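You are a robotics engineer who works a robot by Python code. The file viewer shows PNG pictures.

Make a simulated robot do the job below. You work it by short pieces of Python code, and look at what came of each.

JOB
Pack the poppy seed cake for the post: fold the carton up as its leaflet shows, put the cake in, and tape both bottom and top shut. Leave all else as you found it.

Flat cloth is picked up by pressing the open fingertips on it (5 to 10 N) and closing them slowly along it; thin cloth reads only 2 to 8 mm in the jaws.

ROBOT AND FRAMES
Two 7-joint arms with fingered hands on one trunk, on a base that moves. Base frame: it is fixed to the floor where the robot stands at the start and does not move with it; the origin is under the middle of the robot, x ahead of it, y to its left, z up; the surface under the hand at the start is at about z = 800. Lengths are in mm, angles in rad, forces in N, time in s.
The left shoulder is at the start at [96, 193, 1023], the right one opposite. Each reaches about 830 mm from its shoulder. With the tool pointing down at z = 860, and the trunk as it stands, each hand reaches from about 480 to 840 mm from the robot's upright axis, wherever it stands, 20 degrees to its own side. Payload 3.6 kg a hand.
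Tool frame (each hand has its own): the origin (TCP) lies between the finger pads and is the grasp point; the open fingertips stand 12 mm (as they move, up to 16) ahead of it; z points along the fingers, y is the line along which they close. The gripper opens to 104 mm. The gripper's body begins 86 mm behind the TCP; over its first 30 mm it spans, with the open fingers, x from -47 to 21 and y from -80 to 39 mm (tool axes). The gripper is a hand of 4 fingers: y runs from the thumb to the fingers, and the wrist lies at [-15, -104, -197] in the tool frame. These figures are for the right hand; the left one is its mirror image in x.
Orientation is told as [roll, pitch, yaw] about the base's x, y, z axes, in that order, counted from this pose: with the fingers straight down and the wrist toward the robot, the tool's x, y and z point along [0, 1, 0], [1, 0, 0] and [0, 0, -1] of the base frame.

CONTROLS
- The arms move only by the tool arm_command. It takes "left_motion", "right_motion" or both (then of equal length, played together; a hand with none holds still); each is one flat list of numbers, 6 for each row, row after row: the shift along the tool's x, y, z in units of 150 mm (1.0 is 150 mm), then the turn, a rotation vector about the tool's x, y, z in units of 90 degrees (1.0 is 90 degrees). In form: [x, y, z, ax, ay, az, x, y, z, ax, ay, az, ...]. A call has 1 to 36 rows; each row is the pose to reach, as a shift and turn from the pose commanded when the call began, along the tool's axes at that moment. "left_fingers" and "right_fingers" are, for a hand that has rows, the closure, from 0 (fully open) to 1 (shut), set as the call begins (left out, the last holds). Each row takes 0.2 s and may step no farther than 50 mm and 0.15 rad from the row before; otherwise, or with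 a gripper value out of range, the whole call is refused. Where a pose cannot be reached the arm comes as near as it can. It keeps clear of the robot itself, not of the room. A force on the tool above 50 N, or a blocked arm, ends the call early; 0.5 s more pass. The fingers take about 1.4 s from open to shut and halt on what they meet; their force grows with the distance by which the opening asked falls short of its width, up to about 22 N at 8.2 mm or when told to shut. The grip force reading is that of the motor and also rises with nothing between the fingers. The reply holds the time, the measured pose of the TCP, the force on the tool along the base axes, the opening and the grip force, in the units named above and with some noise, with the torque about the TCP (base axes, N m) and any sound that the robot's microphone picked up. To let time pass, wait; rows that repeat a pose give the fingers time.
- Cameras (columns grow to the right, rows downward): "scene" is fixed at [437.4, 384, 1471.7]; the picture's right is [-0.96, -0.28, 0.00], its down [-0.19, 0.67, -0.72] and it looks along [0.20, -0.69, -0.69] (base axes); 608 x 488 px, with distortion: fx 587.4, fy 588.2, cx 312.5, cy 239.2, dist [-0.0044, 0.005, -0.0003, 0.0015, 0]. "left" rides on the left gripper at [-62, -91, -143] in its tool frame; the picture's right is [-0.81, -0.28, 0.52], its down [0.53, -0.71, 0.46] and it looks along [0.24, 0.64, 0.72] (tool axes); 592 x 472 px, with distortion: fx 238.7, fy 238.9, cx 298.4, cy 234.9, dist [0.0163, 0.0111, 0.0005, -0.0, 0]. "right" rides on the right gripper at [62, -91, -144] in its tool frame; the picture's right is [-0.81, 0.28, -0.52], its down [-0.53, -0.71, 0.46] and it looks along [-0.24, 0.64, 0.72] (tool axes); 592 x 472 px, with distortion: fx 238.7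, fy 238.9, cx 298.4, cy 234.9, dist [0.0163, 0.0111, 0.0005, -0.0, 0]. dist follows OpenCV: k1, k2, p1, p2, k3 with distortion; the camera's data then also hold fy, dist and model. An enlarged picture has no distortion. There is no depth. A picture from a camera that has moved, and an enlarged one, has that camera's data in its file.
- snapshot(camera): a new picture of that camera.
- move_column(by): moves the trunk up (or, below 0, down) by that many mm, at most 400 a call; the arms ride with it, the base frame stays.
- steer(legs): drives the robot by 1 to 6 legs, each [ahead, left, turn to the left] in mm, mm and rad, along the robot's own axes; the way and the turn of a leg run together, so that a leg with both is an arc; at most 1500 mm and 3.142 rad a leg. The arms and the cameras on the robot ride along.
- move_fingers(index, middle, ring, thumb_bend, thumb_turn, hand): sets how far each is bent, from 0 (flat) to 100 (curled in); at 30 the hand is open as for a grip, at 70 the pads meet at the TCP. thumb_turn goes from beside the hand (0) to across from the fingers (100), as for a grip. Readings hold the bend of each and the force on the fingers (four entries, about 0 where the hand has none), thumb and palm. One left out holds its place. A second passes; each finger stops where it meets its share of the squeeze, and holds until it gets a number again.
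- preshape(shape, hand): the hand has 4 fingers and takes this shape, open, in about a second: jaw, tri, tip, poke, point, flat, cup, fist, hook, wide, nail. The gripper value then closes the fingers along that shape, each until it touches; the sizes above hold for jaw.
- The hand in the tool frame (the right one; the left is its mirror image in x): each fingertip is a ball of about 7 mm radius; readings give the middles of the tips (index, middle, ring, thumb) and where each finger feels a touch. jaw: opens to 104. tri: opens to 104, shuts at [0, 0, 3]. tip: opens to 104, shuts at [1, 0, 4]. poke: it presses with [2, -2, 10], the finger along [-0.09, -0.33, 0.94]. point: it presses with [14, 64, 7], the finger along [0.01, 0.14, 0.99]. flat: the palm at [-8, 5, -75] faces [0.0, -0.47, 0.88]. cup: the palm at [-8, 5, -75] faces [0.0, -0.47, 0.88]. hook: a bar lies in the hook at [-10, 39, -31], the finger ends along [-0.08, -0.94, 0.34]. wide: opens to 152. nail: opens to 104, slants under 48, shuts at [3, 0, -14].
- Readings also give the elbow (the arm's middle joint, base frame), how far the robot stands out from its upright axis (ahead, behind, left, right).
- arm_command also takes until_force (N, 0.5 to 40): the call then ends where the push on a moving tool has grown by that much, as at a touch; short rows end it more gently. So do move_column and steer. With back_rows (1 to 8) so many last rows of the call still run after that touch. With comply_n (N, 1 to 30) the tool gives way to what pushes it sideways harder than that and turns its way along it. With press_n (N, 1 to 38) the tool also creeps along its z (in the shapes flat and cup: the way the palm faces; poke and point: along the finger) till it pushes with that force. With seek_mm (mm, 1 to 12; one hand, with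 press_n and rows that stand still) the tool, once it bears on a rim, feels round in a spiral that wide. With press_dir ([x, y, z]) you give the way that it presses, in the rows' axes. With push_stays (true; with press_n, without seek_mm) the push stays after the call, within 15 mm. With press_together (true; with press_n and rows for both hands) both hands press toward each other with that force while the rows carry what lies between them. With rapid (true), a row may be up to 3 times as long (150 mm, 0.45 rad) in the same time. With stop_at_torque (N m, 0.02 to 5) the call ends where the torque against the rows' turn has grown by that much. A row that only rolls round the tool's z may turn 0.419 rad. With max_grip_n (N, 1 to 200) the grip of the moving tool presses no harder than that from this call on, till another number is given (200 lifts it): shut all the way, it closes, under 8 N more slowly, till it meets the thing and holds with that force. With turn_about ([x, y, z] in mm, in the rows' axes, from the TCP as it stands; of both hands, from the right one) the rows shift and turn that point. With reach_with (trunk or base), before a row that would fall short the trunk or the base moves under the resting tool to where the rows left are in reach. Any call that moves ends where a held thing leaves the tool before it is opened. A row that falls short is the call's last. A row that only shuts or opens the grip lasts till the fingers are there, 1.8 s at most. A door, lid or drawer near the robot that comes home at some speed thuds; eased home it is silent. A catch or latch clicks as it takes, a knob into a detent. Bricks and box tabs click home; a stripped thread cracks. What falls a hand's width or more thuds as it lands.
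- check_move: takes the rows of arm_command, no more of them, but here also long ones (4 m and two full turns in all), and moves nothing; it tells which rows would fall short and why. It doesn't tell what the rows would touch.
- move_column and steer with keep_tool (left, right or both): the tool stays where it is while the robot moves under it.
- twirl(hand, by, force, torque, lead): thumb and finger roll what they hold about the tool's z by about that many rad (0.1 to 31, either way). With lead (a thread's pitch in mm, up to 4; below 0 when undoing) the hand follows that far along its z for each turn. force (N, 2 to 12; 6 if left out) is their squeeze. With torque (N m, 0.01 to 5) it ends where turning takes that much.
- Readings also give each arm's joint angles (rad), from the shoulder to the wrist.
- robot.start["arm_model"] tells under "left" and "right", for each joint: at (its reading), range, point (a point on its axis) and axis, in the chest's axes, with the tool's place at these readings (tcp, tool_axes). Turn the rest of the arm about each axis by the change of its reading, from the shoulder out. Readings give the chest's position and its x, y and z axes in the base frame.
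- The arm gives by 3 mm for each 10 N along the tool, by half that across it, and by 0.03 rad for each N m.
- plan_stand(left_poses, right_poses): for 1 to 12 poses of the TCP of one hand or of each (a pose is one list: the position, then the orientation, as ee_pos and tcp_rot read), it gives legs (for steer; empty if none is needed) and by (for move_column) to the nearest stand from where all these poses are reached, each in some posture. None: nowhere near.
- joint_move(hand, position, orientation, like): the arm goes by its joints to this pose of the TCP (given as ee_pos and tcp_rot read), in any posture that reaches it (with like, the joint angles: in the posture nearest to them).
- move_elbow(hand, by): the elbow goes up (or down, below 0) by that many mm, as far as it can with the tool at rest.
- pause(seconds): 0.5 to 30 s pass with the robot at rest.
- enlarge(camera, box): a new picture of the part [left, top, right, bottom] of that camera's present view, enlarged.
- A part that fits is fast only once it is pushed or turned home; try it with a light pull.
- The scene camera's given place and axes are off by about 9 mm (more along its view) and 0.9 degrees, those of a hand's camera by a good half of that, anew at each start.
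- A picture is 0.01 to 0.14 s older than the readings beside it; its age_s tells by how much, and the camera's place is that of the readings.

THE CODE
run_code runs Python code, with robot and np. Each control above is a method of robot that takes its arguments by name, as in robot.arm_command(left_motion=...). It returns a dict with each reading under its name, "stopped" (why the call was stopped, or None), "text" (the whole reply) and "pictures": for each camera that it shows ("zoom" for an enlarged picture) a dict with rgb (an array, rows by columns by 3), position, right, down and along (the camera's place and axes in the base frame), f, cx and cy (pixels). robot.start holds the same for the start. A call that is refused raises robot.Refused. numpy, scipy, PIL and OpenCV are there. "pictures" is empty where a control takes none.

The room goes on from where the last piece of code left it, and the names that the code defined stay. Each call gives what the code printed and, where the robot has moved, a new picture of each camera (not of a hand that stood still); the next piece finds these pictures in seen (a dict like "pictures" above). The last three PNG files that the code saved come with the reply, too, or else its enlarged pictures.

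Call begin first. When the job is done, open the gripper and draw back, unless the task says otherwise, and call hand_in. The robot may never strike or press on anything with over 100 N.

Request:
begin()

```text
The code runs in /workdir/runs/start0.
time: 0.0
left_ee_pos: [469.4, 123.8, 957.5]
left_tcp_rot: [-0.001, -0.002, 0.0]
left_force: [0.2, 0.0, -1.4]
left_moment: [0.0, -0.01, -0.02]
left_finger_gap: 103.8
left_gripper_force: 0.0
left_shape: jaw
left_bend: [30.0, 30.0, 30.0, 30.0, 97.0]
left_finger forces: [0.0, 0.1, 0.0, 0.1, 0.0, 0.1]
left_fingertips: [[-6.1, 57.3, 3.3], [11.2, 58.7, 4.4], [28.4, 60.7, 0.5], [0.5, -58.8, 1.5]]
left_joint angles: [2.046, 0.723, -0.853, 2.281, 1.169, -2.007, 1.25]
left_elbow: [344.8, 385.1, 1001.1]
right_ee_pos: [447.6, -220.2, 1001.0]
right_tcp_rot: [0.001, 0.0, 0.0]
right_force: [-0.5, 0.9, -0.5]
right_moment: [-0.01, -0.01, 0.01]
right_finger_gap: 103.6
right_gripper_force: 0.1
right_shape: jaw
right_bend: [30.0, 30.0, 30.0, 30.0, 97.0]
right_finger forces: [0.1, 0.1, 0.0, 0.0, 0.0, 0.1]
right_fingertips: [[6.6, 58.0, 2.7], [-10.9, 59.0, 4.0], [-28.4, 58.9, 0.0], [0.2, -58.7, 2.7]]
right_joint angles: [1.993, 0.986, -0.576, 2.274, -1.784, 2.009, -2.129]
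right_elbow: [283.8, -445.5, 1004.6]
trunk travel left (down, up): [-250.0, 286.0]
robot x, y, heading: [-0.5, -3.4, 0.002]
stands out: [545.0, 292.0, 458.0, 521.0]
chest position: [79.9, 0.7, 1034.9]
chest axes: [[0.8012, 0.0, -0.5984], [0.0, 1.0, 0.0], [0.5984, 0.0, 0.8012]]
at 0 s; pictures: scene, right, left
```

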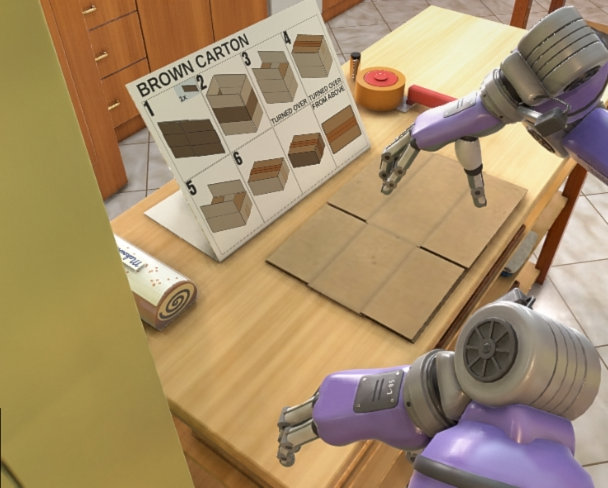

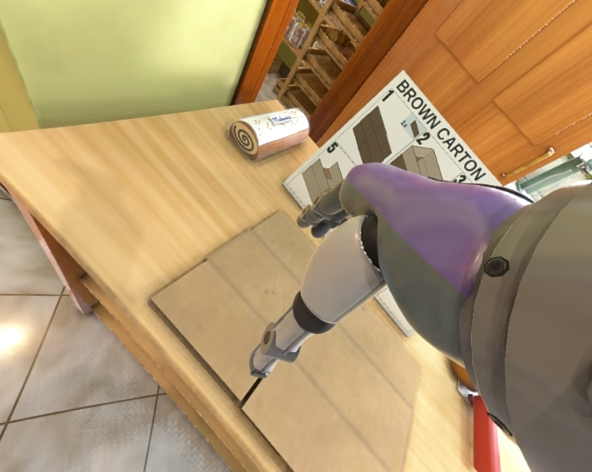

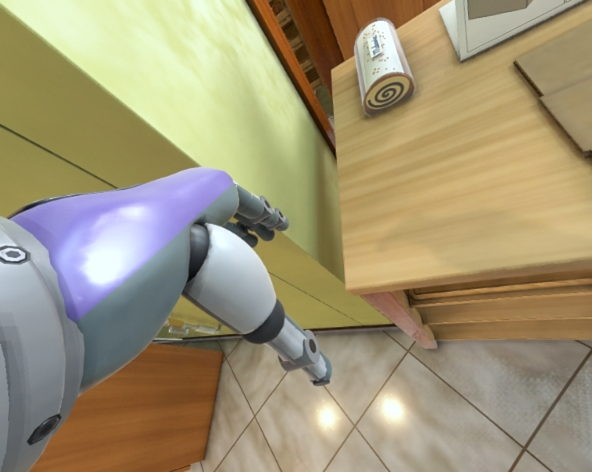

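```python
from PIL import Image
import json
print(robot.start.keys())
for k,v in robot.start['pictures'].items():
    print(k,{a:b for a,b in v.items() if a!='rgb'})
r=robot.enlarge(camera='scene',box=[120,0,380,260]); Image.fromarray(r['pictures']['zoom']['rgb']).save('a.png'); print(r['pictures']['zoom']['rgb'].shape)
r=robot.enlarge(camera='scene',box=[330,30,480,150]); Image.fromarray(r['pictures']['zoom']['rgb']).save('b.png')
r=robot.enlarge(camera='scene',box=[250,130,550,370]); Image.fromarray(r['pictures']['zoom']['rgb']).save('c.png')
print(robot.start['arm_model'])
```

```text
dict_keys(['stopped', 'text', 'time', 'left_ee_pos', 'left_tcp_rot', 'left_force', 'left_moment', 'left_finger_gap', 'left_gripper_force', 'left_shape', 'left_bend', 'left_finger forces', 'left_fingertips', 'left_joint angles', 'left_elbow', 'right_ee_pos', 'right_tcp_rot', 'right_force', 'right_moment', 'right_finger_gap', 'right_gripper_force', 'right_shape', 'right_bend', 'right_finger forces', 'right_fingertips', 'right_joint angles', 'right_elbow', 'trunk travel left (down, up)', 'robot x, y, heading', 'stands out', 'chest position', 'chest axes', 'pictures', 'arm_model'])
scene {'position': array([ 437.4,  384. , 1471.7]), 'right': array([-0.9598, -0.2807,  0.    ]), 'down': array([-0.1949,  0.6666, -0.7195]), 'along': array([ 0.2019, -0.6906, -0.6945]), 'f': 587.4, 'cx': 312.5, 'cy': 239.2, 'fy': 588.2, 'dist': array([-0.0044,  0.005 , -0.0003,  0.0015,  0.    ]), 'model': 'radial', 'age_s': 0.03}
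right {'position': array([ 356. , -160. , 1144.1]), 'right': array([ 0.2762, -0.8098,  0.5176]), 'down': array([-0.7124, -0.5341, -0.4553]), 'along': array([ 0.6452, -0.243 , -0.7244]), 'f': 238.7, 'cx': 298.4, 'cy': 234.9, 'fy': 238.9, 'dist': array([ 0.0163,  0.0111,  0.0005, -0.    ,  0.    ]), 'model': 'radial', 'age_s': 0.025}
left {'position': array([ 378.3,   61.8, 1101.1]), 'right': array([-0.2755, -0.8106, -0.5167]), 'down': array([-0.7133,  0.5327, -0.4555]), 'along': array([ 0.6446,  0.243 , -0.7249]), 'f': 238.7, 'cx': 298.4, 'cy': 234.9, 'fy': 238.9, 'dist': array([ 0.0163,  0.0111,  0.0005, -0.    ,  0.    ]), 'model': 'radial', 'age_s': 0.039}
(486, 608, 3)
{'left': {'at': [2.04587, 0.72344, -0.85312, 2.28115, 1.17007, -2.008, 1.25], 'range': [[-1.15192, 2.96706], [-0.40143, 2.56563], [-2.56563, 2.56563], [0.03491, 2.51327], [-2.86234, 2.86234], [-2.00713, 2.00713], [-3.00197, 3.00197]], 'point': [[20.0, 124.6, 0.0], [20.0, 192.6, 0.0], [82.4, 254.6, 32.1], [232.1, 382.7, 130.7], [219.5, 307.3, 189.9], [155.5, 138.9, 266.8], [208.3, 138.9, 251.4]], 'axis': [[0.0, -1.0, 0.0], [-0.4575, 0.0, 0.8892], [-0.6666, -0.6619, -0.3429], [0.7317, -0.493, -0.4708], [0.3266, 0.8598, -0.3926], [-0.2655, -0.3152, -0.9111], [-0.9601, 0.0, 0.2797]], 'slides': [False, False, False, False, False, False, False], 'tcp': [357.2, 123.9, 171.3], 'tool_axes': [[0.0, 1.0, 0.0], [0.8012, 0.0, 0.5984], [0.5984, 0.0, -0.8012]]}, 'right': {'at': [1.99386, 0.98594, -0.57526, 2.27381, -1.78338, 2.00835, -2.12895], 'range': [[-1.15192, 2.96706], [-0.40143, 2.56563], [-2.56563, 2.56563], [0.03491, 2.51327], [-2.86234, 2.86234], [-2.00713, 2.00713], [-3.00197, 3.00197]], 'point': [[20.0, -124.6, 0.0], [20.0, -192.6, 0.0], [67.1, -270.7, 21.2], [179.1, -444.0, 98.5], [166.4, -386.1, 174.8],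 [113.0, -235.6, 288.2], [165.8, -235.6, 272.9]], 'axis': [[0.0, -1.0, 0.0], [0.4106, 0.0, -0.9118], [0.5034, -0.8338, 0.2267], [-0.8613, -0.4633, 0.2088], [-0.2728, 0.7682, 0.5792], [-0.2374, 0.5296, -0.8143], [0.9601, 0.0003, -0.2797]], 'slides': [False, False, False, False, False, False, False], 'tcp': [314.7, -220.6, 192.7], 'tool_axes': [[-0.0003, 1.0, 0.0], [0.8012, 0.0002, 0.5984], [0.5984, 0.0002, -0.8012]]}}
at 0 s; pictures: a.png, b.png, c.png
```

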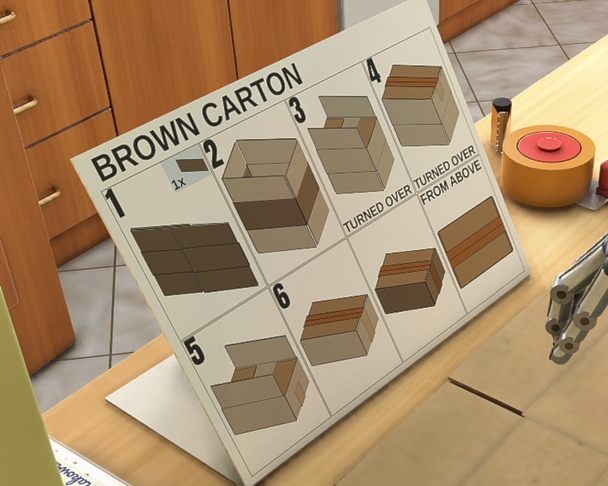

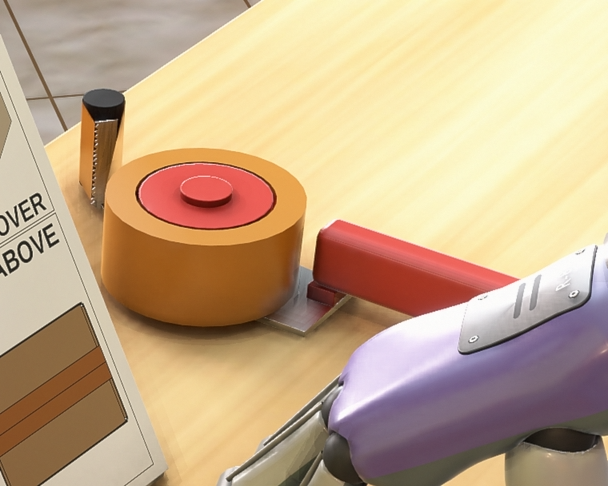

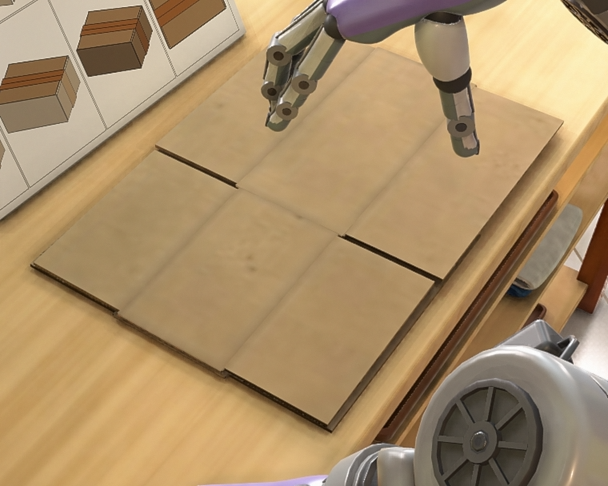

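```python
def zoom(cam,box,fn):
    r=robot.enlarge(camera=cam,box=box); p=r['pictures']['zoom']; Image.fromarray(p['rgb']).save(fn); return p
zoom('scene',[150,55,280,160],'a.png')
zoom('scene',[240,25,370,130],'b.png')
zoom('scene',[185,140,310,245],'c.png')
```

```text
at 0 s; pictures: a.png, b.png, c.png
```

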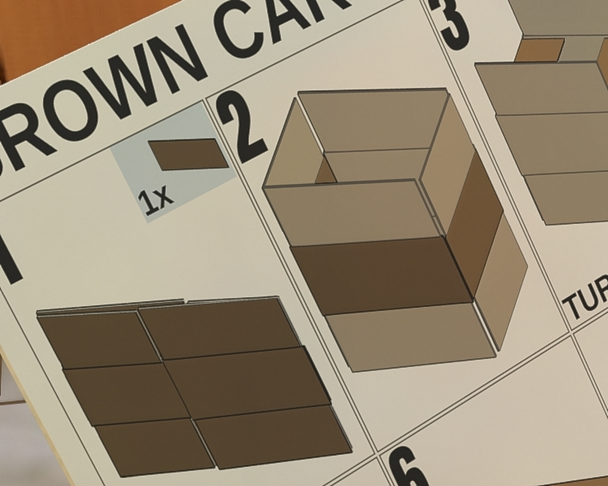

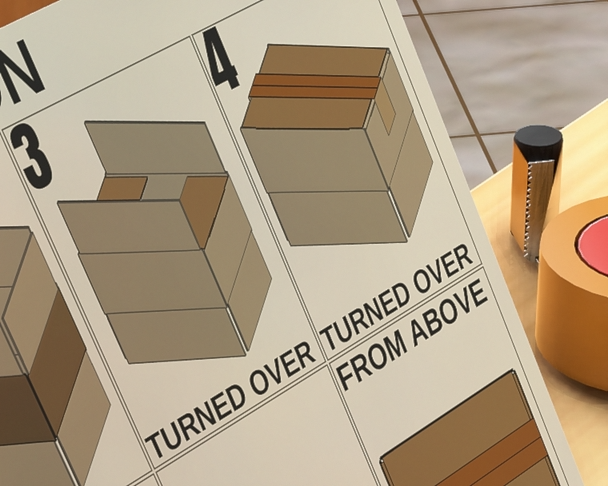

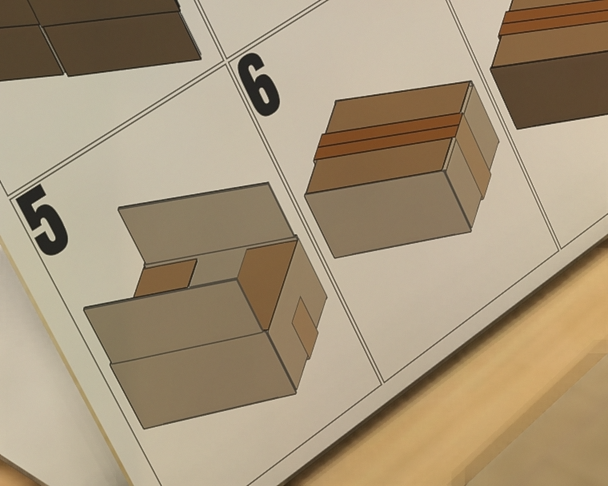

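```python
zoom('scene',[265,85,375,180],'a.png')
zoom('scene',[95,225,215,335],'b.png')
zoom('left',[330,0,450,130],'c.png')
```

```text
at 0 s; pictures: a.png, b.png, c.png
```

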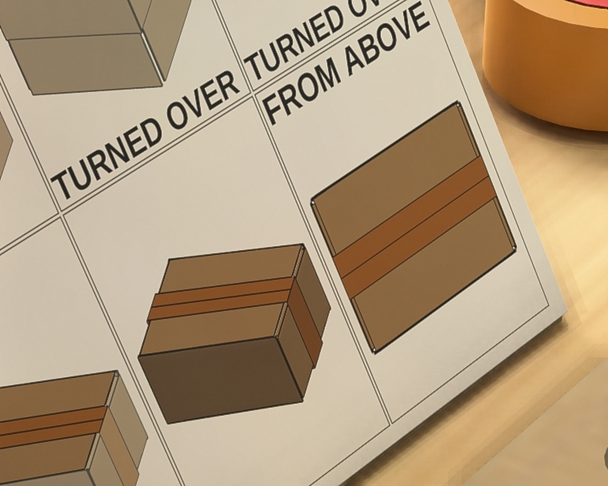

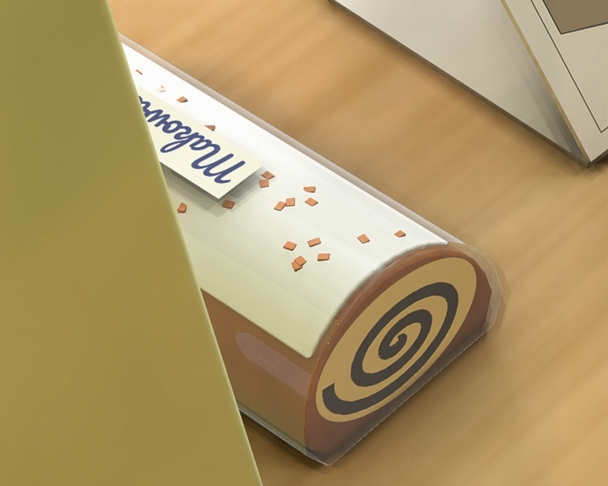

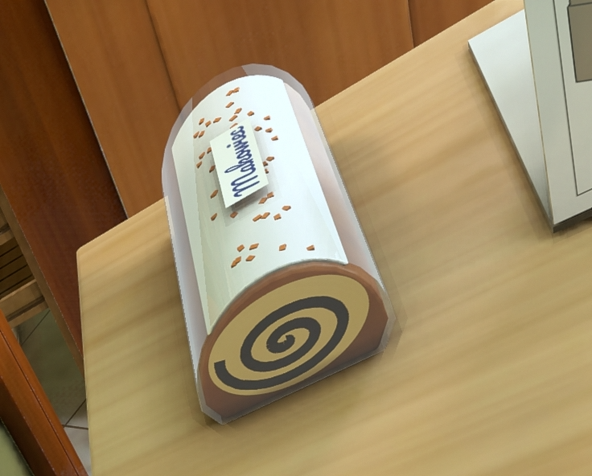

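```python
import cv2
from scipy.spatial.transform import Rotation as Rot
np.set_printoptions(precision=1,suppress=True,linewidth=160)
def Kd(p):
    K=np.array([[p['f'],0,p['cx']],[0,p.get('fy',p['f']),p['cy']],[0,0,1.]])
    d=np.array(p.get('dist',np.zeros(5)),float) if p.get('dist') is not None else np.zeros(5)
    return K,d
def ray(p,u,v):
    K,d=Kd(p)
    x,y=cv2.undistortPoints(np.array([[[u,v]]],float),K,d)[0,0]
    r=np.array(p['right'])*x+np.array(p['down'])*y+np.array(p['along'])
    return np.array(p['position'],float),r/np.linalg.norm(r)
def hit(p,u,v,z=800,ax=2):
    o,r=ray(p,u,v); return o+r*(z-o[ax])/r[ax]
def proj(p,P):
    K,d=Kd(p); P=np.atleast_2d(np.array(P,float))-p['position']
    c=np.stack([P@p['right'],P@p['down'],P@p['along']],1)
    return cv2.projectPoints(c,np.zeros(3),np.zeros(3),K,d)[0][:,0]
def tri(*obs):
    A=np.zeros((3,3));b=np.zeros(3);L=[]
    for p,u,v in obs:
        o,r=ray(p,u,v);M=np.eye(3)-np.outer(r,r);A+=M;b+=M@o;L.append((M,o))
    X=np.linalg.solve(A,b)
    return X,[round(float(np.linalg.norm(M@(X-o))),1) for M,o in L]
S0=robot.start['pictures']
s=S0['scene'];rr=S0['right'];ll=S0['left']
for n,uv in dict(c_farleft=(265,262),c_nearleft=(414,342),c_nearright=(527,189),slot_near=(467,269),slot_near_in=(420,247),slot_far=(328,204),slot_far_in=(367,222),tableNL=(168,400),tableFR=(432,6),leafL=(220,261),leafR=(371,148),leafback=(144,214),cakeA=(160,331),cakeB=(196,303),gunroll=(380,108)).items():
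    print(n,hit(s,*uv))
print('right')
for n,uv in dict(c_farleft=(280,210),c_nearleft=(149,300),slot_near=(242,406),tableFL=(277,99)).items():
    print(n,hit(rr,*uv))
print('left')
for n,uv in dict(c_farleft=(514,62),tableNL=(346,290),tableFL=(331,68),leafL=(461,61),cakeA=(368,116),cakeB=(413,98)).items():
    print(n,hit(ll,*uv))
print(tri((s,265,262),(rr,280,210),(ll,514,62)))
print(tri((s,414,342),(rr,149,300)))
print(tri((s,220,261),(ll,461,61)))
print(tri((rr,277,99),(ll,331,68)))
```

```text
c_farleft [ 690.3 -213.   800. ]
c_nearleft [ 439.1 -125.8  800. ]
c_nearright [ 297.8 -517.5  800. ]
slot_near [ 382.1 -287.4  800. ]
slot_near_in [ 460.1 -315.4  800. ]
slot_far [ 631.5 -376.8  800. ]
slot_far_in [ 555.7 -350.2  800. ]
tableNL [727.6  53.3 800. ]
tableFR [  575.6 -1276.3   800. ]
leafL [ 759.6 -195.   800. ]
leafR [ 594.8 -562.9  800. ]
leafback [ 929.3 -262.3  800. ]
cakeA [787.9 -43.4 800. ]
cakeB [ 760.2 -105.   800. ]
gunroll [ 607.4 -712.1  800. ]
right
c_farleft [ 691.1 -220.   800. ]
c_nearleft [ 439.1 -126.2  800. ]
slot_near [ 378.8 -287.3  800. ]
tableFL [1042.6  -71.9  800. ]
left
c_farleft [ 695.6 -231.7  800. ]
tableNL [515.7 127.7 800. ]
tableFL [1069.4  -85.8  800. ]
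leafL [ 769.9 -211.   800. ]
cakeA [803.9 -56.7 800. ]
cakeB [ 766.6 -125.8  800. ]
(array([ 690. , -220.1,  801.8]), [6.7, 0.6, 7.1])
(array([ 439.2, -126.1,  799.6]), [0.0, 0.0])
(array([ 758.8, -198.5,  805. ]), [5.9, 5.9])
(array([1013.8,  -75.1,  819.4]), [4.5, 4.5])
at 0 s; pictures: none, as the robot has not moved
```

```python
import time
TH=np.radians(-20.2)
RT=Rot.from_euler('z',TH).as_matrix()   # table frame -> base
def toT(P): return np.array(P,float)@RT
def toB(P): return np.array(P,float)@RT.T
R0=np.array([[0,1,0],[1,0,0],[0,0,-1.]]).T
def rpy2R(rpy): return Rot.from_euler('xyz',rpy).as_matrix()@R0
def R2rpy(R): return Rot.from_matrix(R@R0.T).as_euler('xyz')
def hitT(p,u,v,z=800,ax=2):
    o,r=ray(p,u,v);o=toT(o);r=toT(r); return o+r*(z-o[ax])/r[ax]
def triT(*obs):
    X,e=tri(*obs); return toT(X),e
def projT(p,P): return proj(p,toB(np.atleast_2d(P)))
for n,uv in dict(c_farleft=(265,262),c_nearleft=(414,342),c_nearright=(527,189),slot_near=(467,269),slot_near_in=(420,247),slot_far=(328,204),slot_far_in=(367,222),tab1=(168,400),tab2=(250,457),tab3=(540,215),tableFR=(432,6),leafL=(220,261),leafR=(371,148),leafback=(144,214),cakeA=(160,331),cakeB=(196,303),gunroll=(380,112)).items():
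    print(n,hitT(s,*uv))
print('floor line of the green thing',[hitT(ll,*uv,z=0) for uv in [(170,340),(300,331),(385,327)]])
print('table corners',hitT(ll,346,290),hitT(ll,331,68),hitT(ll,592,258),hitT(rr,0,185),hitT(rr,0,133),hitT(rr,277,99))
print('green edge rays in scene',[hitT(s,*uv,z=z) for uv in [(48,0),(198,487)] for z in (800,1000,1200,1400)])
print('cam',toT(s['position']))
print('left green edges',[hitT(ll,*uv,z=z) for uv in [(243,0),(333,150)] for z in (0,400,800,1000)])
print('right green edges',[hitT(rr,*uv,z=z) for uv in [(266,0),(230,103),(0,25),(38,127)] for z in (0,400,800,1000)])
print(toT(robot.start['left_elbow']),toT(robot.start['left_ee_pos']))
for c in ('left','right','scene'):
    Image.fromarray(S0[c]['rgb']).resize((S0[c]['rgb'].shape[1]*2,S0[c]['rgb'].shape[0]*2),Image.LANCZOS).save(c+'2.png')
```

```text
c_farleft [721.4  38.5 800. ]
c_nearleft [455.6  33.5 800. ]
c_nearright [ 458.2 -382.9  800. ]
slot_near [ 457.8 -137.8  800. ]
slot_near_in [ 540.7 -137.1  800. ]
slot_far [ 722.8 -135.6  800. ]
slot_far_in [ 642.4 -136.8  800. ]
tab1 [664.4 301.3 800. ]
tab2 [529.9 296.2 800. ]
tab3 [ 413.2 -328.5  800. ]
tableFR [ 980.9 -999.1  800. ]
leafL [780.2  79.3 800. ]
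leafR [ 752.6 -322.9  800. ]
leafback [962.7  74.8 800. ]
cakeA [754.4 231.4 800. ]
cakeB [749.7 164.  800. ]
gunroll [ 807.5 -445.   800. ]
floor line of the green thing [array([ 568.9, 1915.8,    0. ]), array([550.2, 849.3,   0. ]), array([538.3, 431.1,   0. ])]
table corners [439.9 298.  800. ] [1033.3  288.7  800. ] [436.1  71.7 800. ] [428.7 230.6 800. ] [462.7 296.9 800. ] [1003.3  292.5  800. ]
green edge rays in scene [array([1883.4, -387.4,  800. ]), array([1405.4, -119.8, 1000. ]), array([ 927.3,  147.8, 1200. ]), array([ 449.3,  415.5, 1400. ]), array([554.4, 359. , 800. ]), array([ 472. ,  404.4, 1000. ]), array([ 389.7,  449.8, 1200. ]), array([ 307.4,  495.1, 1400. ])]
cam [ 277.9  511.4 1471.7]
left green edges [array([8933. , 2771.9,    0. ]), array([5809.1, 1833.5,  400. ]), array([2685.2,  895. ,  800. ]), array([1123.3,  425.8, 1000. ]), array([1760.4,  597.4,    0. ]), array([1242.1,  448.9,  400. ]), array([723.8, 300.4, 800. ]), array([ 464.7,  226.2, 1000. ])]
right green edges [array([3873.1, 2547.8,    0. ]), array([2655.1, 1647.5,  400. ]), array([1437.1,  747.2,  800. ]), array([ 828.1,  297.1, 1000. ]), array([1863.8, 1064.5,    0. ]), array([1348.3,  682.8,  400. ]), array([832.8, 301.1, 800. ]), array([ 575.1,  110.3, 1000. ]), array([ 940.7, 1624.6,    0. ]), array([ 748. , 1047.1,  400. ]), array([555.2, 469.6, 800. ]), array([ 458.8,  180.8, 1000. ]), array([ 747.1, 1061.4,    0. ]), array([622. , 680.8, 400. ]), array([497. , 300.2, 800. ]), array([ 434.4,  109.9, 1000. ])]
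[ 190.6  480.5 1001.1] [397.8 278.3 957.5]
at 0 s; pictures: left2.png, right2.png, scene2.png
```

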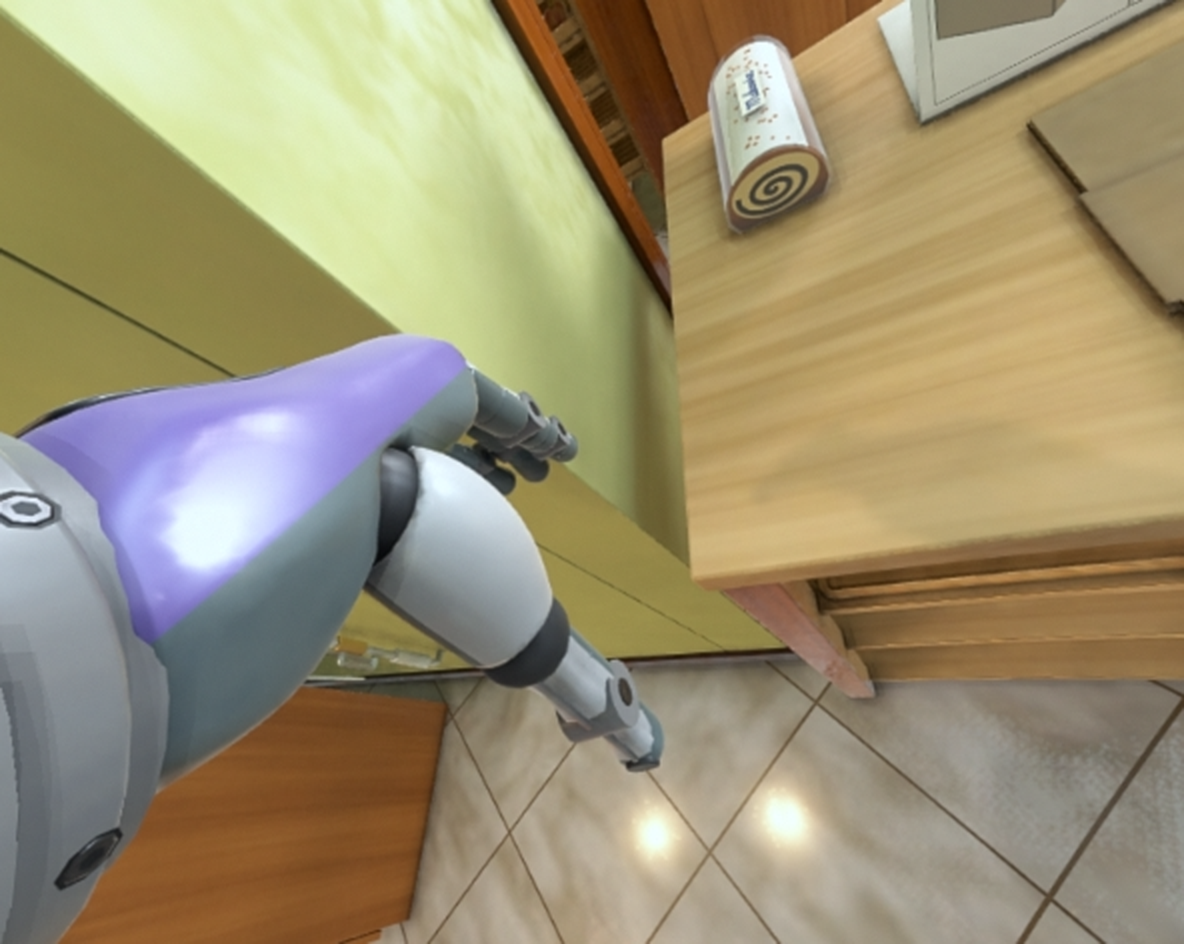

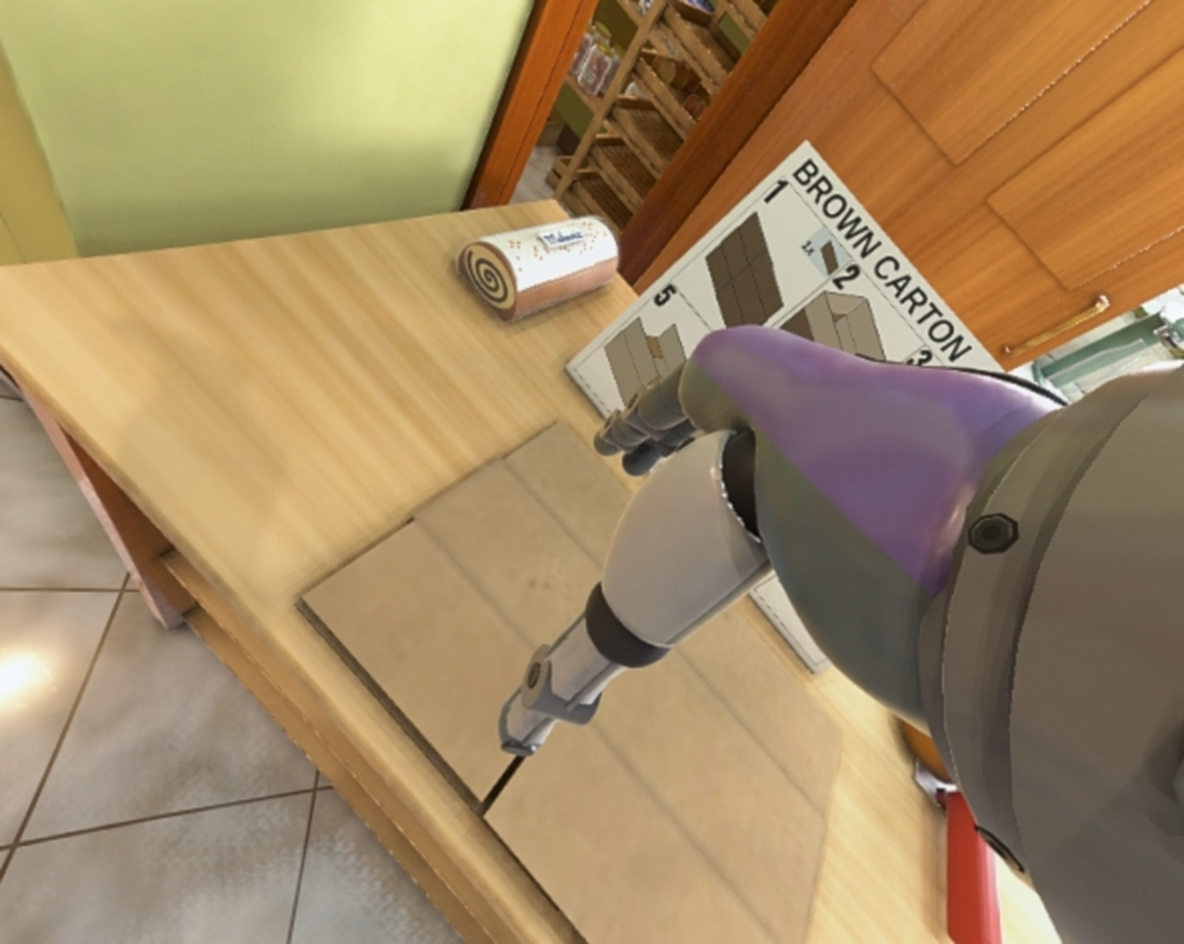

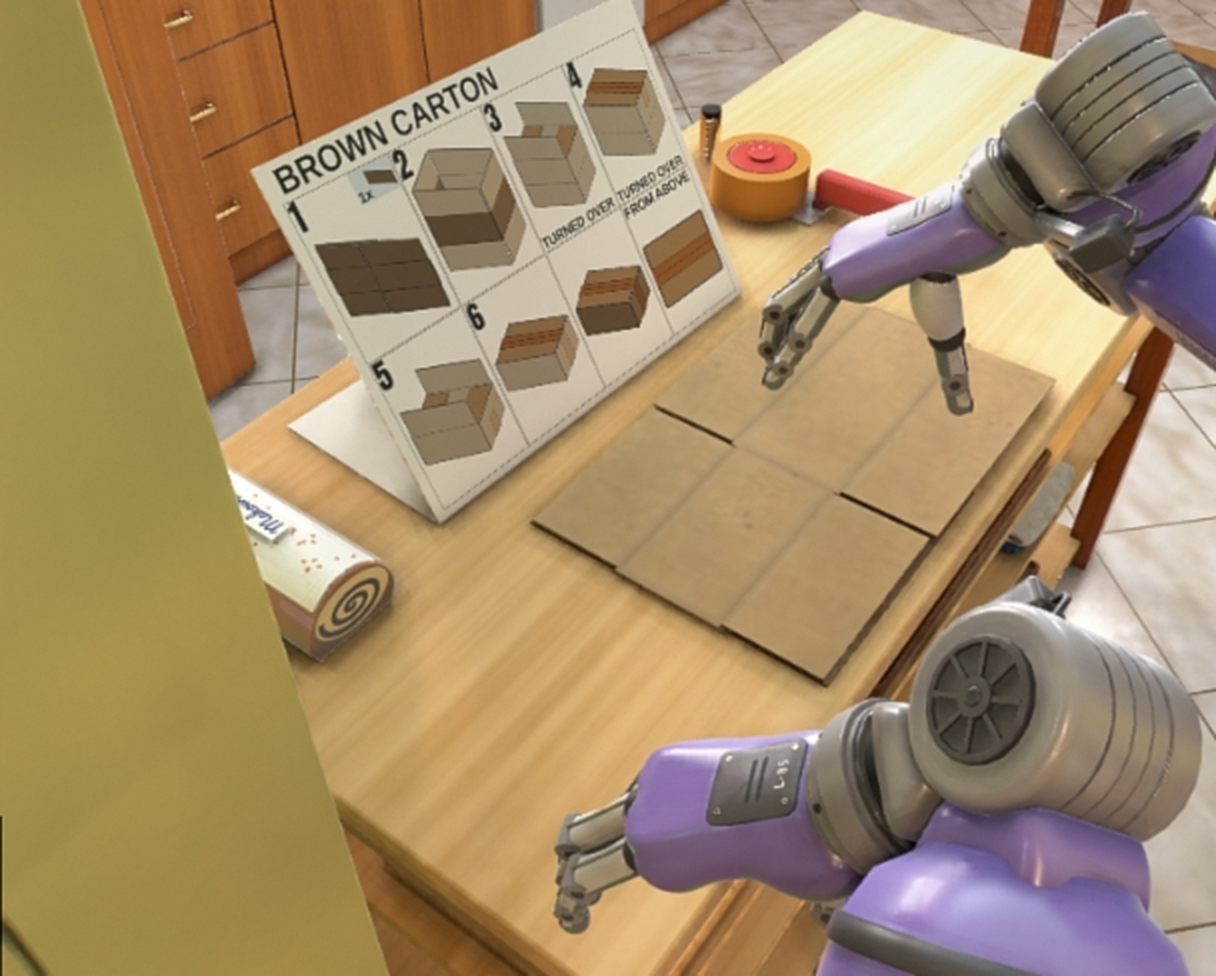

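```python
ST={'r':robot.start}
def upd(r):
    if 'left_ee_pos' in r: ST['r']=r
    return r
def pose(h,r=None):
    r=r or ST['r']
    return toT(r[h+'_ee_pos']), RT.T@rpy2R(r[h+'_tcp_rot'])
def ori(z,y):
    z=np.array(z,float);z/=np.linalg.norm(z);y=np.array(y,float);y=y-z*(y@z);y/=np.linalg.norm(y)
    return np.stack([np.cross(y,z),y,z],1)
def Rax(ax,deg):
    v={'x':[1,0,0],'y':[0,1,0],'z':[0,0,1]}[ax] if isinstance(ax,str) else np.array(ax,float)/np.linalg.norm(ax)
    return Rot.from_rotvec(np.array(v,float)*np.radians(deg)).as_matrix()
DOWN=ori([0,0,-1],[1,0,0])
def relrow(P0,Ra,P,Rb):
    return list(Ra.T@(np.array(P,float)-P0)/150)+list(Rot.from_matrix(Ra.T@Rb).as_rotvec()/(np.pi/2))
def nsteps(a,b,step,astep):
    return max(1,int(np.ceil(np.linalg.norm(np.array(b[0])-a[0])/step-1e-6)),int(np.ceil(Rot.from_matrix(a[1].T@b[1]).magnitude()/astep-1e-6)))
def interp(a,b,n):
    rv=Rot.from_matrix(a[1].T@b[1]).as_rotvec()
    return [(np.array(a[0],float)+(np.array(b[0],float)-a[0])*i/n, a[1]@Rot.from_rotvec(rv*i/n).as_matrix()) for i in range(1,n+1)]
def show(r=None,hands=('left','right')):
    r=r or ST['r']
    for h in hands:
        P,R=pose(h,r)
        print(h[0].upper(),'P',P,'z',np.round(R[:,2]*100),'y',np.round(R[:,1]*100),'F',toT(r[h+'_force']),'gap',r[h+'_finger_gap'],'g',r[h+'_gripper_force'],'ff',r[h+'_finger forces'],'elb',np.round(toT(r[h+'_elbow'])))
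    if r.get('stopped'): print('STOPPED:',r['stopped'])
    for l in r['text'].split('\n'):
        if any(w in l.lower() for w in ('sound','heard','click','thud','short','mic')): print('>>',l)
def base():
    r=ST['r'];x,y,hd=r['robot x, y, heading'];print('base T',toT([x,y,0])[:2],'heading rel',round(np.degrees(hd-TH),1),'chest',toT(r['chest position']),'trunk',r['trunk travel left (down, up)'],'out',r['stands out'])
def go(L=None,R=None,lf=None,rf=None,step=30,astep=0.12,hold=0,quiet=False,**kw):
    """L,R: a pose (P,Rm) or a list of poses in the table frame; Rm None keeps the orientation."""
    W={}
    for h,w in (('left',L),('right',R)):
        if w is None: continue
        if isinstance(w,tuple): w=[w]
        cur=pose(h);o=[cur]
        for P,Rm in w: o.append((o[-1][0] if P is None else np.array(P,float),o[-1][1] if Rm is None else Rm))
        W[h]=o
    m=max(len(o) for o in W.values())
    for o in W.values():
        while len(o)<m:o.append(o[-1])
    path={h:[] for h in W}
    for i in range(m-1):
        n=max(nsteps(W[h][i],W[h][i+1],step,astep) for h in W)
        for h in W: path[h]+=interp(W[h][i],W[h][i+1],n)
    for h in W: path[h]+=[path[h][-1]]*hold
    N=len(next(iter(path.values())));start={h:W[h][0] for h in W}
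    for k in range(0,N,36):
        a=dict(kw)
        for h in W:
            a[h+'_motion']=[float(x) for p in path[h][k:k+36] for x in relrow(*start[h],*p)]
            start[h]=path[h][min(k+36,N)-1]
        if k==0:
            if lf is not None:a['left_fingers']=lf
            if rf is not None:a['right_fingers']=rf
        r=upd(robot.arm_command(**a))
        if r['stopped']:break
    if not quiet:
        show(r,tuple(W))
        for h in W:
            e=np.linalg.norm(pose(h)[0]-W[h][-1][0]);ea=np.degrees(Rot.from_matrix(pose(h)[1].T@W[h][-1][1]).magnitude())
            if e>4 or ea>2.5: print('  off target',h,round(e,1),'mm',round(ea,1),'deg')
    return r
def rel(h,d,**kw):
    P,R=pose(h); return go(**{h[0].upper():(P+np.array(d,float),None)},**kw)
def chk(L=None,R=None):
    a={}
    for h,w in (('left',L),('right',R)):
        if w is None: continue
        if isinstance(w,tuple): w=[w]
        cur=pose(h)
        a[h+'_motion']=[float(x) for P,Rm in w for x in relrow(*cur,P,cur[1] if Rm is None else Rm)]
    r=robot.check_move(**a); print(r['text']); return r
def drive(X,Y,deg=0,**kw):
    x,y,hd=ST['r']['robot x, y, heading'];d=toB([X,Y,0])-[x,y,0];d=Rax('z',-np.degrees(hd))@d
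    dt=TH+np.radians(deg)-hd
    if abs(dt)<0.03: legs=[[d[0],d[1],dt]]
    else:
        d2=Rax('z',-np.degrees(dt))@d; legs=[[0,0,dt],[d2[0],d2[1],0]]
    r=upd(robot.steer(legs=[[float(v) for v in l] for l in legs],**kw));base()
    if r['stopped']:print(r['stopped'])
    return r
def col(by,**kw):
    r=upd(robot.move_column(by=by,**kw));base()
    if r['stopped']:print(r['stopped'])
    return r
r=col(120);show();print(r['text'])
r=drive(-30,-176);show()
```

```text
base T [ 0.7 -3.4] heading rel 20.3 chest [  55.5   20.9 1146.5] trunk [-370.0, 166.0] out [545.0, 268.0, 450.0, 519.0]
L P [ 397.1  278.8 1076.6] z [   0.   -0. -100.] y [94. 35.  0.] F [ 0.3 -0.5 -0.3] gap 103.8 g 0.1 ff [0.0, 0.0, 0.0, 0.0, 0.0, 0.1] elb [ 182.  468. 1110.]
R P [ 496.3  -52.6 1119.2] z [  -0.   -0. -100.] y [94. 35. -0.] F [ 0.3 -0.3 -0.5] gap 103.6 g 0.1 ff [0.0, 0.0, 0.0, 0.0, 0.0, 0.0] elb [ 402. -325. 1131.]
time: 2.0
left_ee_pos: [468.9, 124.5, 1076.6]
left_tcp_rot: [-0.001, 0.0, 0.0]
left_force: [0.1, -0.6, -0.3]
left_moment: [0.01, 0.0, 0.01]
left_finger_gap: 103.8
left_gripper_force: 0.1
left_shape: jaw
left_bend: [30.0, 30.0, 30.0, 30.0, 97.0]
left_finger forces: [0.0, 0.0, 0.0, 0.0, 0.0, 0.1]
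left_fingertips: [[-6.1, 57.3, 3.3], [11.2, 58.7, 4.4], [28.4, 60.7, 0.5], [0.5, -58.8, 1.5]]
left_joint angles: [1.923, 0.691, -0.833, 2.199, 1.124, -2.009, 1.175]
left_elbow: [332.2, 376.8, 1109.8]
right_ee_pos: [447.6, -220.7, 1119.2]
right_tcp_rot: [-0.003, 0.005, 0.001]
right_force: [0.2, -0.4, -0.5]
right_moment: [-0.01, 0.02, -0.03]
right_finger_gap: 103.6
right_gripper_force: 0.1
right_shape: jaw
right_bend: [30.0, 30.0, 30.0, 30.0, 97.0]
right_finger forces: [0.0, 0.0, 0.0, 0.0, 0.0, 0.0]
right_fingertips: [[6.6, 58.0, 2.7], [-10.9, 59.0, 4.0], [-28.4, 58.9, 0.0], [0.2, -58.7, 2.7]]
right_joint angles: [1.951, 0.981, -0.67, 2.194, -1.805, 1.96, -2.169]
right_elbow: [265.3, -444.3, 1130.8]
trunk travel left (down, up): [-370.0, 166.0]
robot x, y, heading: [-0.5, -3.4, 0.002]
stands out: [545.0, 268.0, 450.0, 519.0]
chest position: [59.3, 0.5, 1146.5]
chest axes: [[0.8619, 0.0, -0.507], [0.0, 1.0, -0.0001], [0.507, 0.0, 0.8619]]
base T [ -29.3 -178.3] heading rel -0.0 chest [  28.  -174.6 1145.6] trunk [-369.0, 167.0] out [545.0, 268.0, 448.0, 521.0]
L P [ 438.3  -51.9 1079.1] z [   0.    0. -100.] y [100.   0.   0.] F [-0.   0.3 -1. ] gap 103.8 g 0.1 ff [0.1, 0.0, 0.0, 0.0, 0.0, 0.0] elb [ 297.  200. 1111.]
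R P [ 416.3 -394.1 1120.5] z [  -0.    0. -100.] y [100.   0.  -0.] F [0.4 0.1 0.4] gap 103.7 g 0.1 ff [0.0, 0.0, 0.0, 0.0, 0.1, 0.0] elb [ 233. -615. 1132.]
at 5 s; pictures: scene, right, left
```

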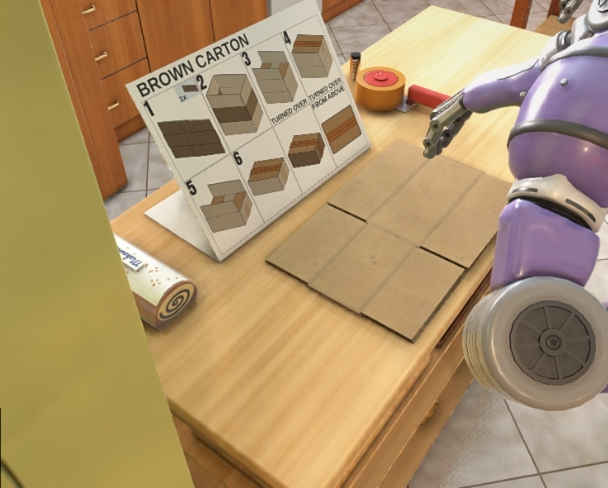

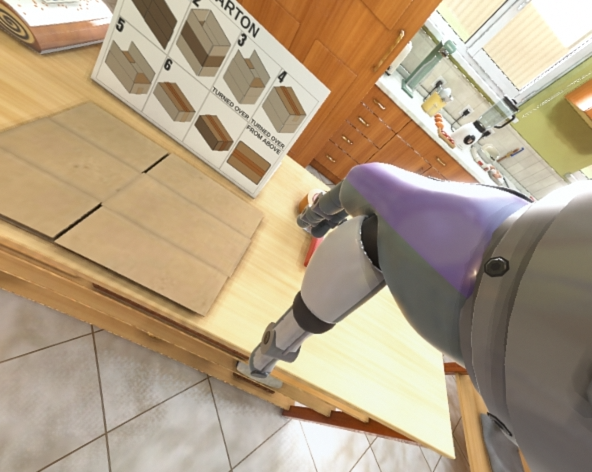

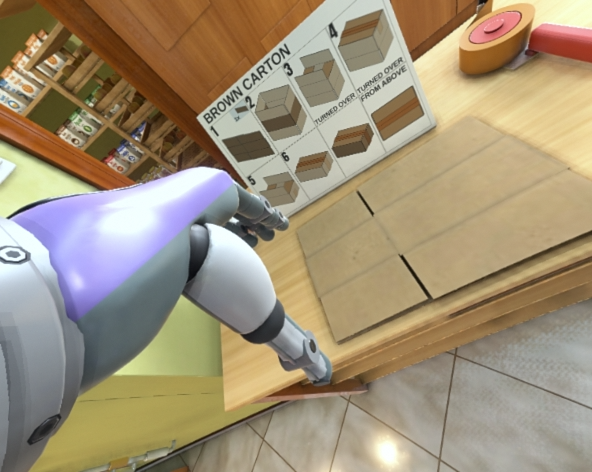

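```python
PIC={}
PIC['g0l']=seen['left'];PIC['g0r']=seen['right'];PIC['g0s']=seen['scene']
chk(R=((680,-600,1040),DOWN))
r=go(R=((680,-600,1040),DOWN));base()
p=r['pictures']['right'];PIC['g1']=p
print(projT(p,[[807,-445,800],[900,-480,800],[650,-560,800]]))
```

```text
right hand would fall short: row 1 (row 1: joint 7 at its end (1 is at the shoulder); short by 46.0 mm and 0.0 rad; another posture of the arm reaches the last pose; with reach_with the robot looks for a place from which the rows are in reach)
right fingertips at the last pose, as now bent (base frame): [[488.0, -812.0, 1037.0], [483.0, -829.0, 1036.0], [477.0, -844.0, 1040.0], [376.0, -777.0, 1038.0]]
R P [ 643.1 -570.4 1050.1] z [  -0.   -0. -100.] y [100.   0.  -0.] F [ 0.5 -0.6 -0.6] gap 103.7 g 0.1 ff [0.0, 0.0, 0.0, 0.1, 0.0, 0.0] elb [ 260. -587. 1190.]
>> right hand out of reach, approached as far as the arm can: row 11 (row 11: joint 7 at its end (1 is at the shoulder); short by 18.0 mm and 0.0 rad)
  off target right 48.3 mm 0.2 deg
base T [ -29.3 -178.3] heading rel -0.0 chest [  28.1 -172.8 1146.6] trunk [-369.0, 167.0] out [751.0, 267.0, 449.0, 495.0]
Traceback (most recent call last):
  File "code7", line 5, in <module>
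    p=r['pictures']['right'];PIC['g1']=p
      ~~~~~~~~~~~~~^^^^^^^^^
KeyError: 'right'
at 8 s; pictures: scene, right
```

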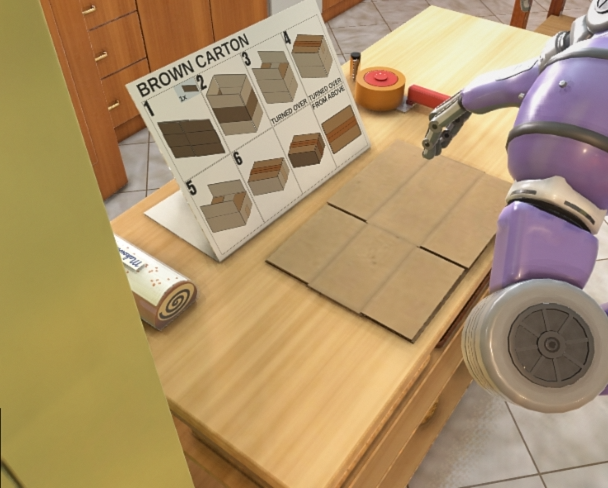

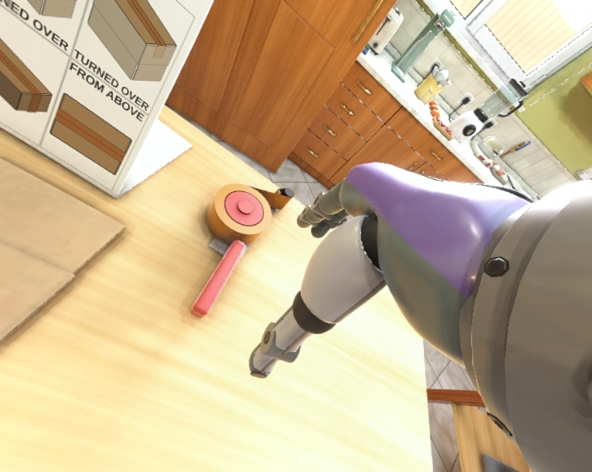

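```python
PIC['g1']=seen['right']
PIC['g1z']=zoom('right',[175,165,315,325],'a.png')
PIC['g1z2']=zoom('right',[230,165,310,235],'b.png')
PIC['gsz']=zoom('scene',[335,40,415,120],'c.png')
print(ST['r']['right_joint angles'])
```

```text
[2.344, 0.892, -1.613, 1.009, -1.6, 1.14, -3.012]
at 8 s; pictures: a.png, b.png, c.png
```

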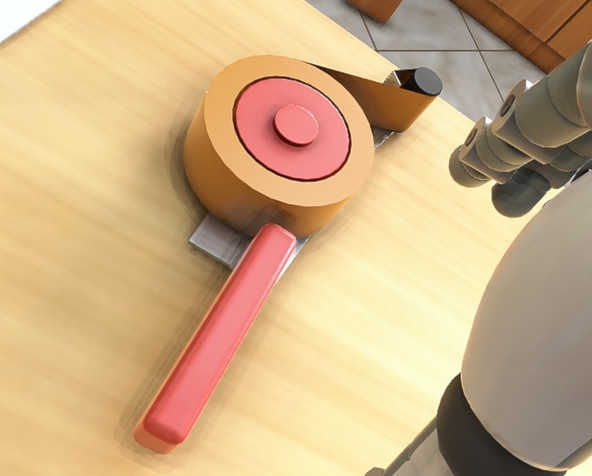

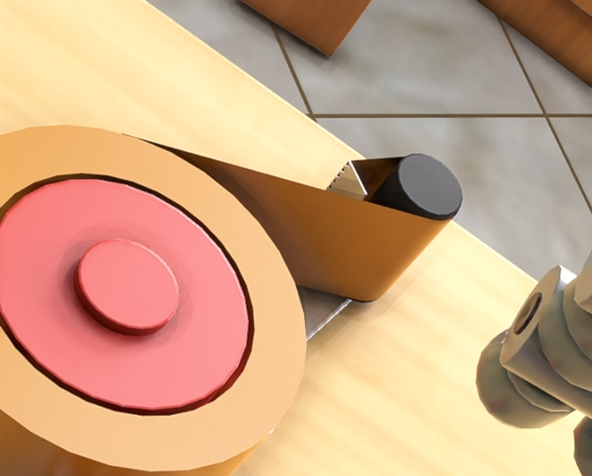

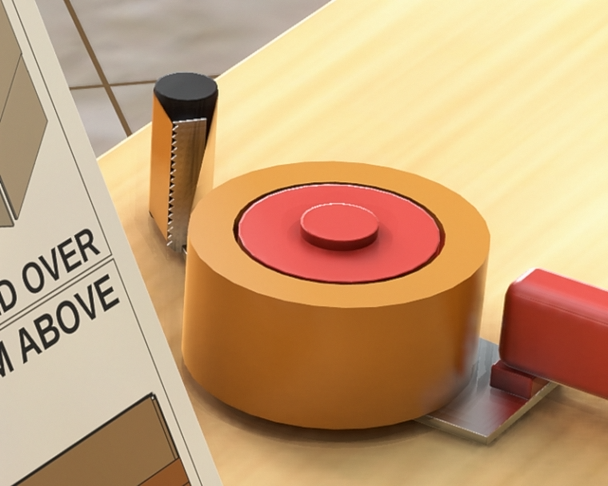

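```python
AM=robot.start['arm_model']
AMN={h:{k:np.array(AM[h][k],float) for k in ('at','range','point','axis','tcp','tool_axes')} for h in AM}
def rod(a,t):
    K=np.array([[0,-a[2],a[1]],[a[2],0,-a[0]],[-a[1],a[0],0]]);return np.eye(3)+np.sin(t)*K+(1-np.cos(t))*K@K
def chest(r=None):
    r=r or ST['r'];return toT(r['chest position']),RT.T@np.array(r['chest axes']).T
def fk(h,q,ch=None):
    m=AMN[h];cp,cR=ch or chest();R=cR.copy();t=np.array(cp,float);pts=[];axs=[]
    for i in range(7):
        a=m['axis'][i]/np.linalg.norm(m['axis'][i]);p=m['point'][i]
        pts.append(R@p+t);axs.append(R@a)
        Ri=rod(a,q[i]-m['at'][i]);t=t+R@(p-Ri@p);R=R@Ri
    return R@m['tcp']+t,R@m['tool_axes'].T,np.array(pts),np.array(axs)
def ik(h,P,Rm,q0,ch=None,it=60,mid=0.03):
    m=AMN[h];lo,hi=m['range'].T;q=np.array(q0,float);c=(lo+hi)/2;w=(hi-lo)/2
    for k in range(it):
        p,R,pts,axs=fk(h,q,ch)
        e=np.r_[(P-p)/300,Rot.from_matrix(Rm@R.T).as_rotvec()]
        J=np.vstack([np.cross(axs,p-pts).T/300,axs.T])
        free=np.ones(7)
        g=-mid*((q-c)/w)**5*6 if k<it-12 else np.zeros(7)
        for _ in range(3):
            Jf=J*free;Jp=Jf.T@np.linalg.inv(Jf@Jf.T+1e-3*np.eye(6))
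            dq=Jp@e+(np.eye(7)-Jp@Jf)@(g*free)
            bad=((q<=lo+1e-6)&(dq<0))|((q>=hi-1e-6)&(dq>0))
            if not (bad&(free>0)).any():break
            free[bad]=0
        n=np.abs(dq).max()
        if n>0.35:dq*=0.35/n
        q=np.clip(q+dq,lo,hi)
        if n<2e-4:break
    p,R,pts,axs=fk(h,q,ch)
    return q,np.linalg.norm(P-p)+300*Rot.from_matrix(Rm@R.T).magnitude(),pts
def margin(h,q):
    lo,hi=AMN[h]['range'].T;return np.minimum(q-lo,hi-q).min()
def iks(h,P,Rm,ch=None,n=14,seed=0):
    rg=np.random.default_rng(seed);lo,hi=AMN[h]['range'].T;out=[]
    for i in range(n):
        q0=np.r_[rg.uniform([0.8,0.2,-1.6,0.8],[2.4,1.3,0.3,2.2]),rg.uniform(lo[4:],hi[4:])*0.8]
        q,e,pts=ik(h,np.array(P,float),Rm,q0,ch)
        if e<3 and not any(np.abs(q-o[0]).max()<0.6 for o in out): out.append((q,margin(h,q),pts))
    return sorted(out,key=lambda o:-o[1])
def piks(h,P,Rm,ch=None,n=14):
    o=iks(h,P,Rm,ch,n)
    if not o:print(h,'none')
    for q,m,pts in o[:4]: print(h,[round(float(x),2) for x in q],'m',round(m,2),'elb',np.round(pts[3]),'wr',np.round(pts[5]))
    return o
for h in ('left','right'):
    p,R,pts,axs=fk(h,ST['r'][h+'_joint angles']);print(h,p,pose(h)[0]);print(pts);print('tool frame j5,j6,j7',(pts[4:]-p)@R, np.round(axs[6]@R*100))
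piks('right',(680,-600,1040),DOWN)
piks('left',(600,0,900),DOWN)
piks('right',(600,-350,900),DOWN)
```

```text
left [ 438.2  -49.  1077. ] [ 437.4  -48.1 1078.1]
[[  45.4  -48.2 1136.5]
 [  45.3   19.8 1136.5]
 [ 116.4   79.2 1123.2]
 [ 299.3  201.3 1109.1]
 [ 329.3  129.5 1166.4]
 [ 333.7  -34.  1274.2]
 [ 366.8  -34.  1230.3]]
tool frame j5,j6,j7 [[ 178.5 -108.8  -89.5]
 [  15.  -104.5 -197.2]
 [  15.   -71.4 -153.3]] [  0. -60. -80.]
right [ 644.6 -570.8 1050.7] [ 643.1 -570.4 1050.1]
[[  45.4 -297.4 1136.5]
 [  45.4 -365.4 1136.5]
 [ 102.4 -438.3 1150.7]
 [ 257.9 -590.  1188. ]
 [ 350.5 -608.1 1208.4]
 [ 540.9 -585.3 1248.4]
 [ 573.8 -585.5 1204.4]]
tool frame j5,j6,j7 [[ -37.9 -294.6 -156.4]
 [ -14.9 -104.4 -197.3]
 [ -14.9  -71.3 -153.4]] [-0. 60. 80.]
right [2.18, 0.2, 1.16, 0.53, -0.85, -1.33, -0.7] m 0.49 elb [ 344. -455. 1172.] wr [ 576. -615. 1237.]
right [2.21, 0.68, -1.28, 0.52, 1.41, -1.19, -0.18] m 0.49 elb [ 304. -539. 1173.] wr [ 576. -615. 1237.]
right [2.15, 0.66, -1.03, 0.53, -1.93, 1.24, 2.95] m 0.06 elb [ 307. -536. 1164.] wr [ 576. -615. 1237.]
right [-0.61, 2.57, 0.53, 0.53, -0.52, 0.91, 2.81] m 0.0 elb [ 301. -523. 1226.] wr [ 575. -615. 1237.]
left [2.04, 0.77, -1.61, 1.64, 0.98, -1.11, 1.02] m 0.87 elb [ 289.  216. 1120.] wr [ 496.   15. 1097.]
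left [2.0, 0.77, -1.56, 1.64, -2.18, 1.13, -2.14] m 0.68 elb [ 288.  216. 1113.] wr [ 496.   15. 1097.]
left [1.6, 0.67, -0.96, 1.64, 0.74, -1.39, 0.77] m 0.62 elb [ 280.  195. 1027.] wr [ 496.   15. 1097.]
left [1.24, 0.1, -0.11, 1.64, 0.1, -1.69, 0.12] m 0.31 elb [269.  46. 919.] wr [ 496.   15. 1097.]
right [2.04, 0.78, -1.6, 1.64, 0.98, -1.1, 1.01] m 0.87 elb [ 287. -564. 1120.] wr [ 496. -365. 1097.]
right [2.0, 0.78, -1.55, 1.64, -2.18, 1.13, -2.15] m 0.69 elb [ 286. -564. 1113.] wr [ 496. -365. 1097.]
right [1.59, 0.68, -0.95, 1.64, 0.74, -1.39, 0.76] m 0.62 elb [ 279. -543. 1026.] wr [ 496. -365. 1097.]
right [1.24, 0.09, -0.1, 1.64, 0.1, -1.69, 0.1] m 0.31 elb [ 269. -392.  919.] wr [ 496. -365. 1097.]
at 8 s; pictures: none, as the robot has not moved
```

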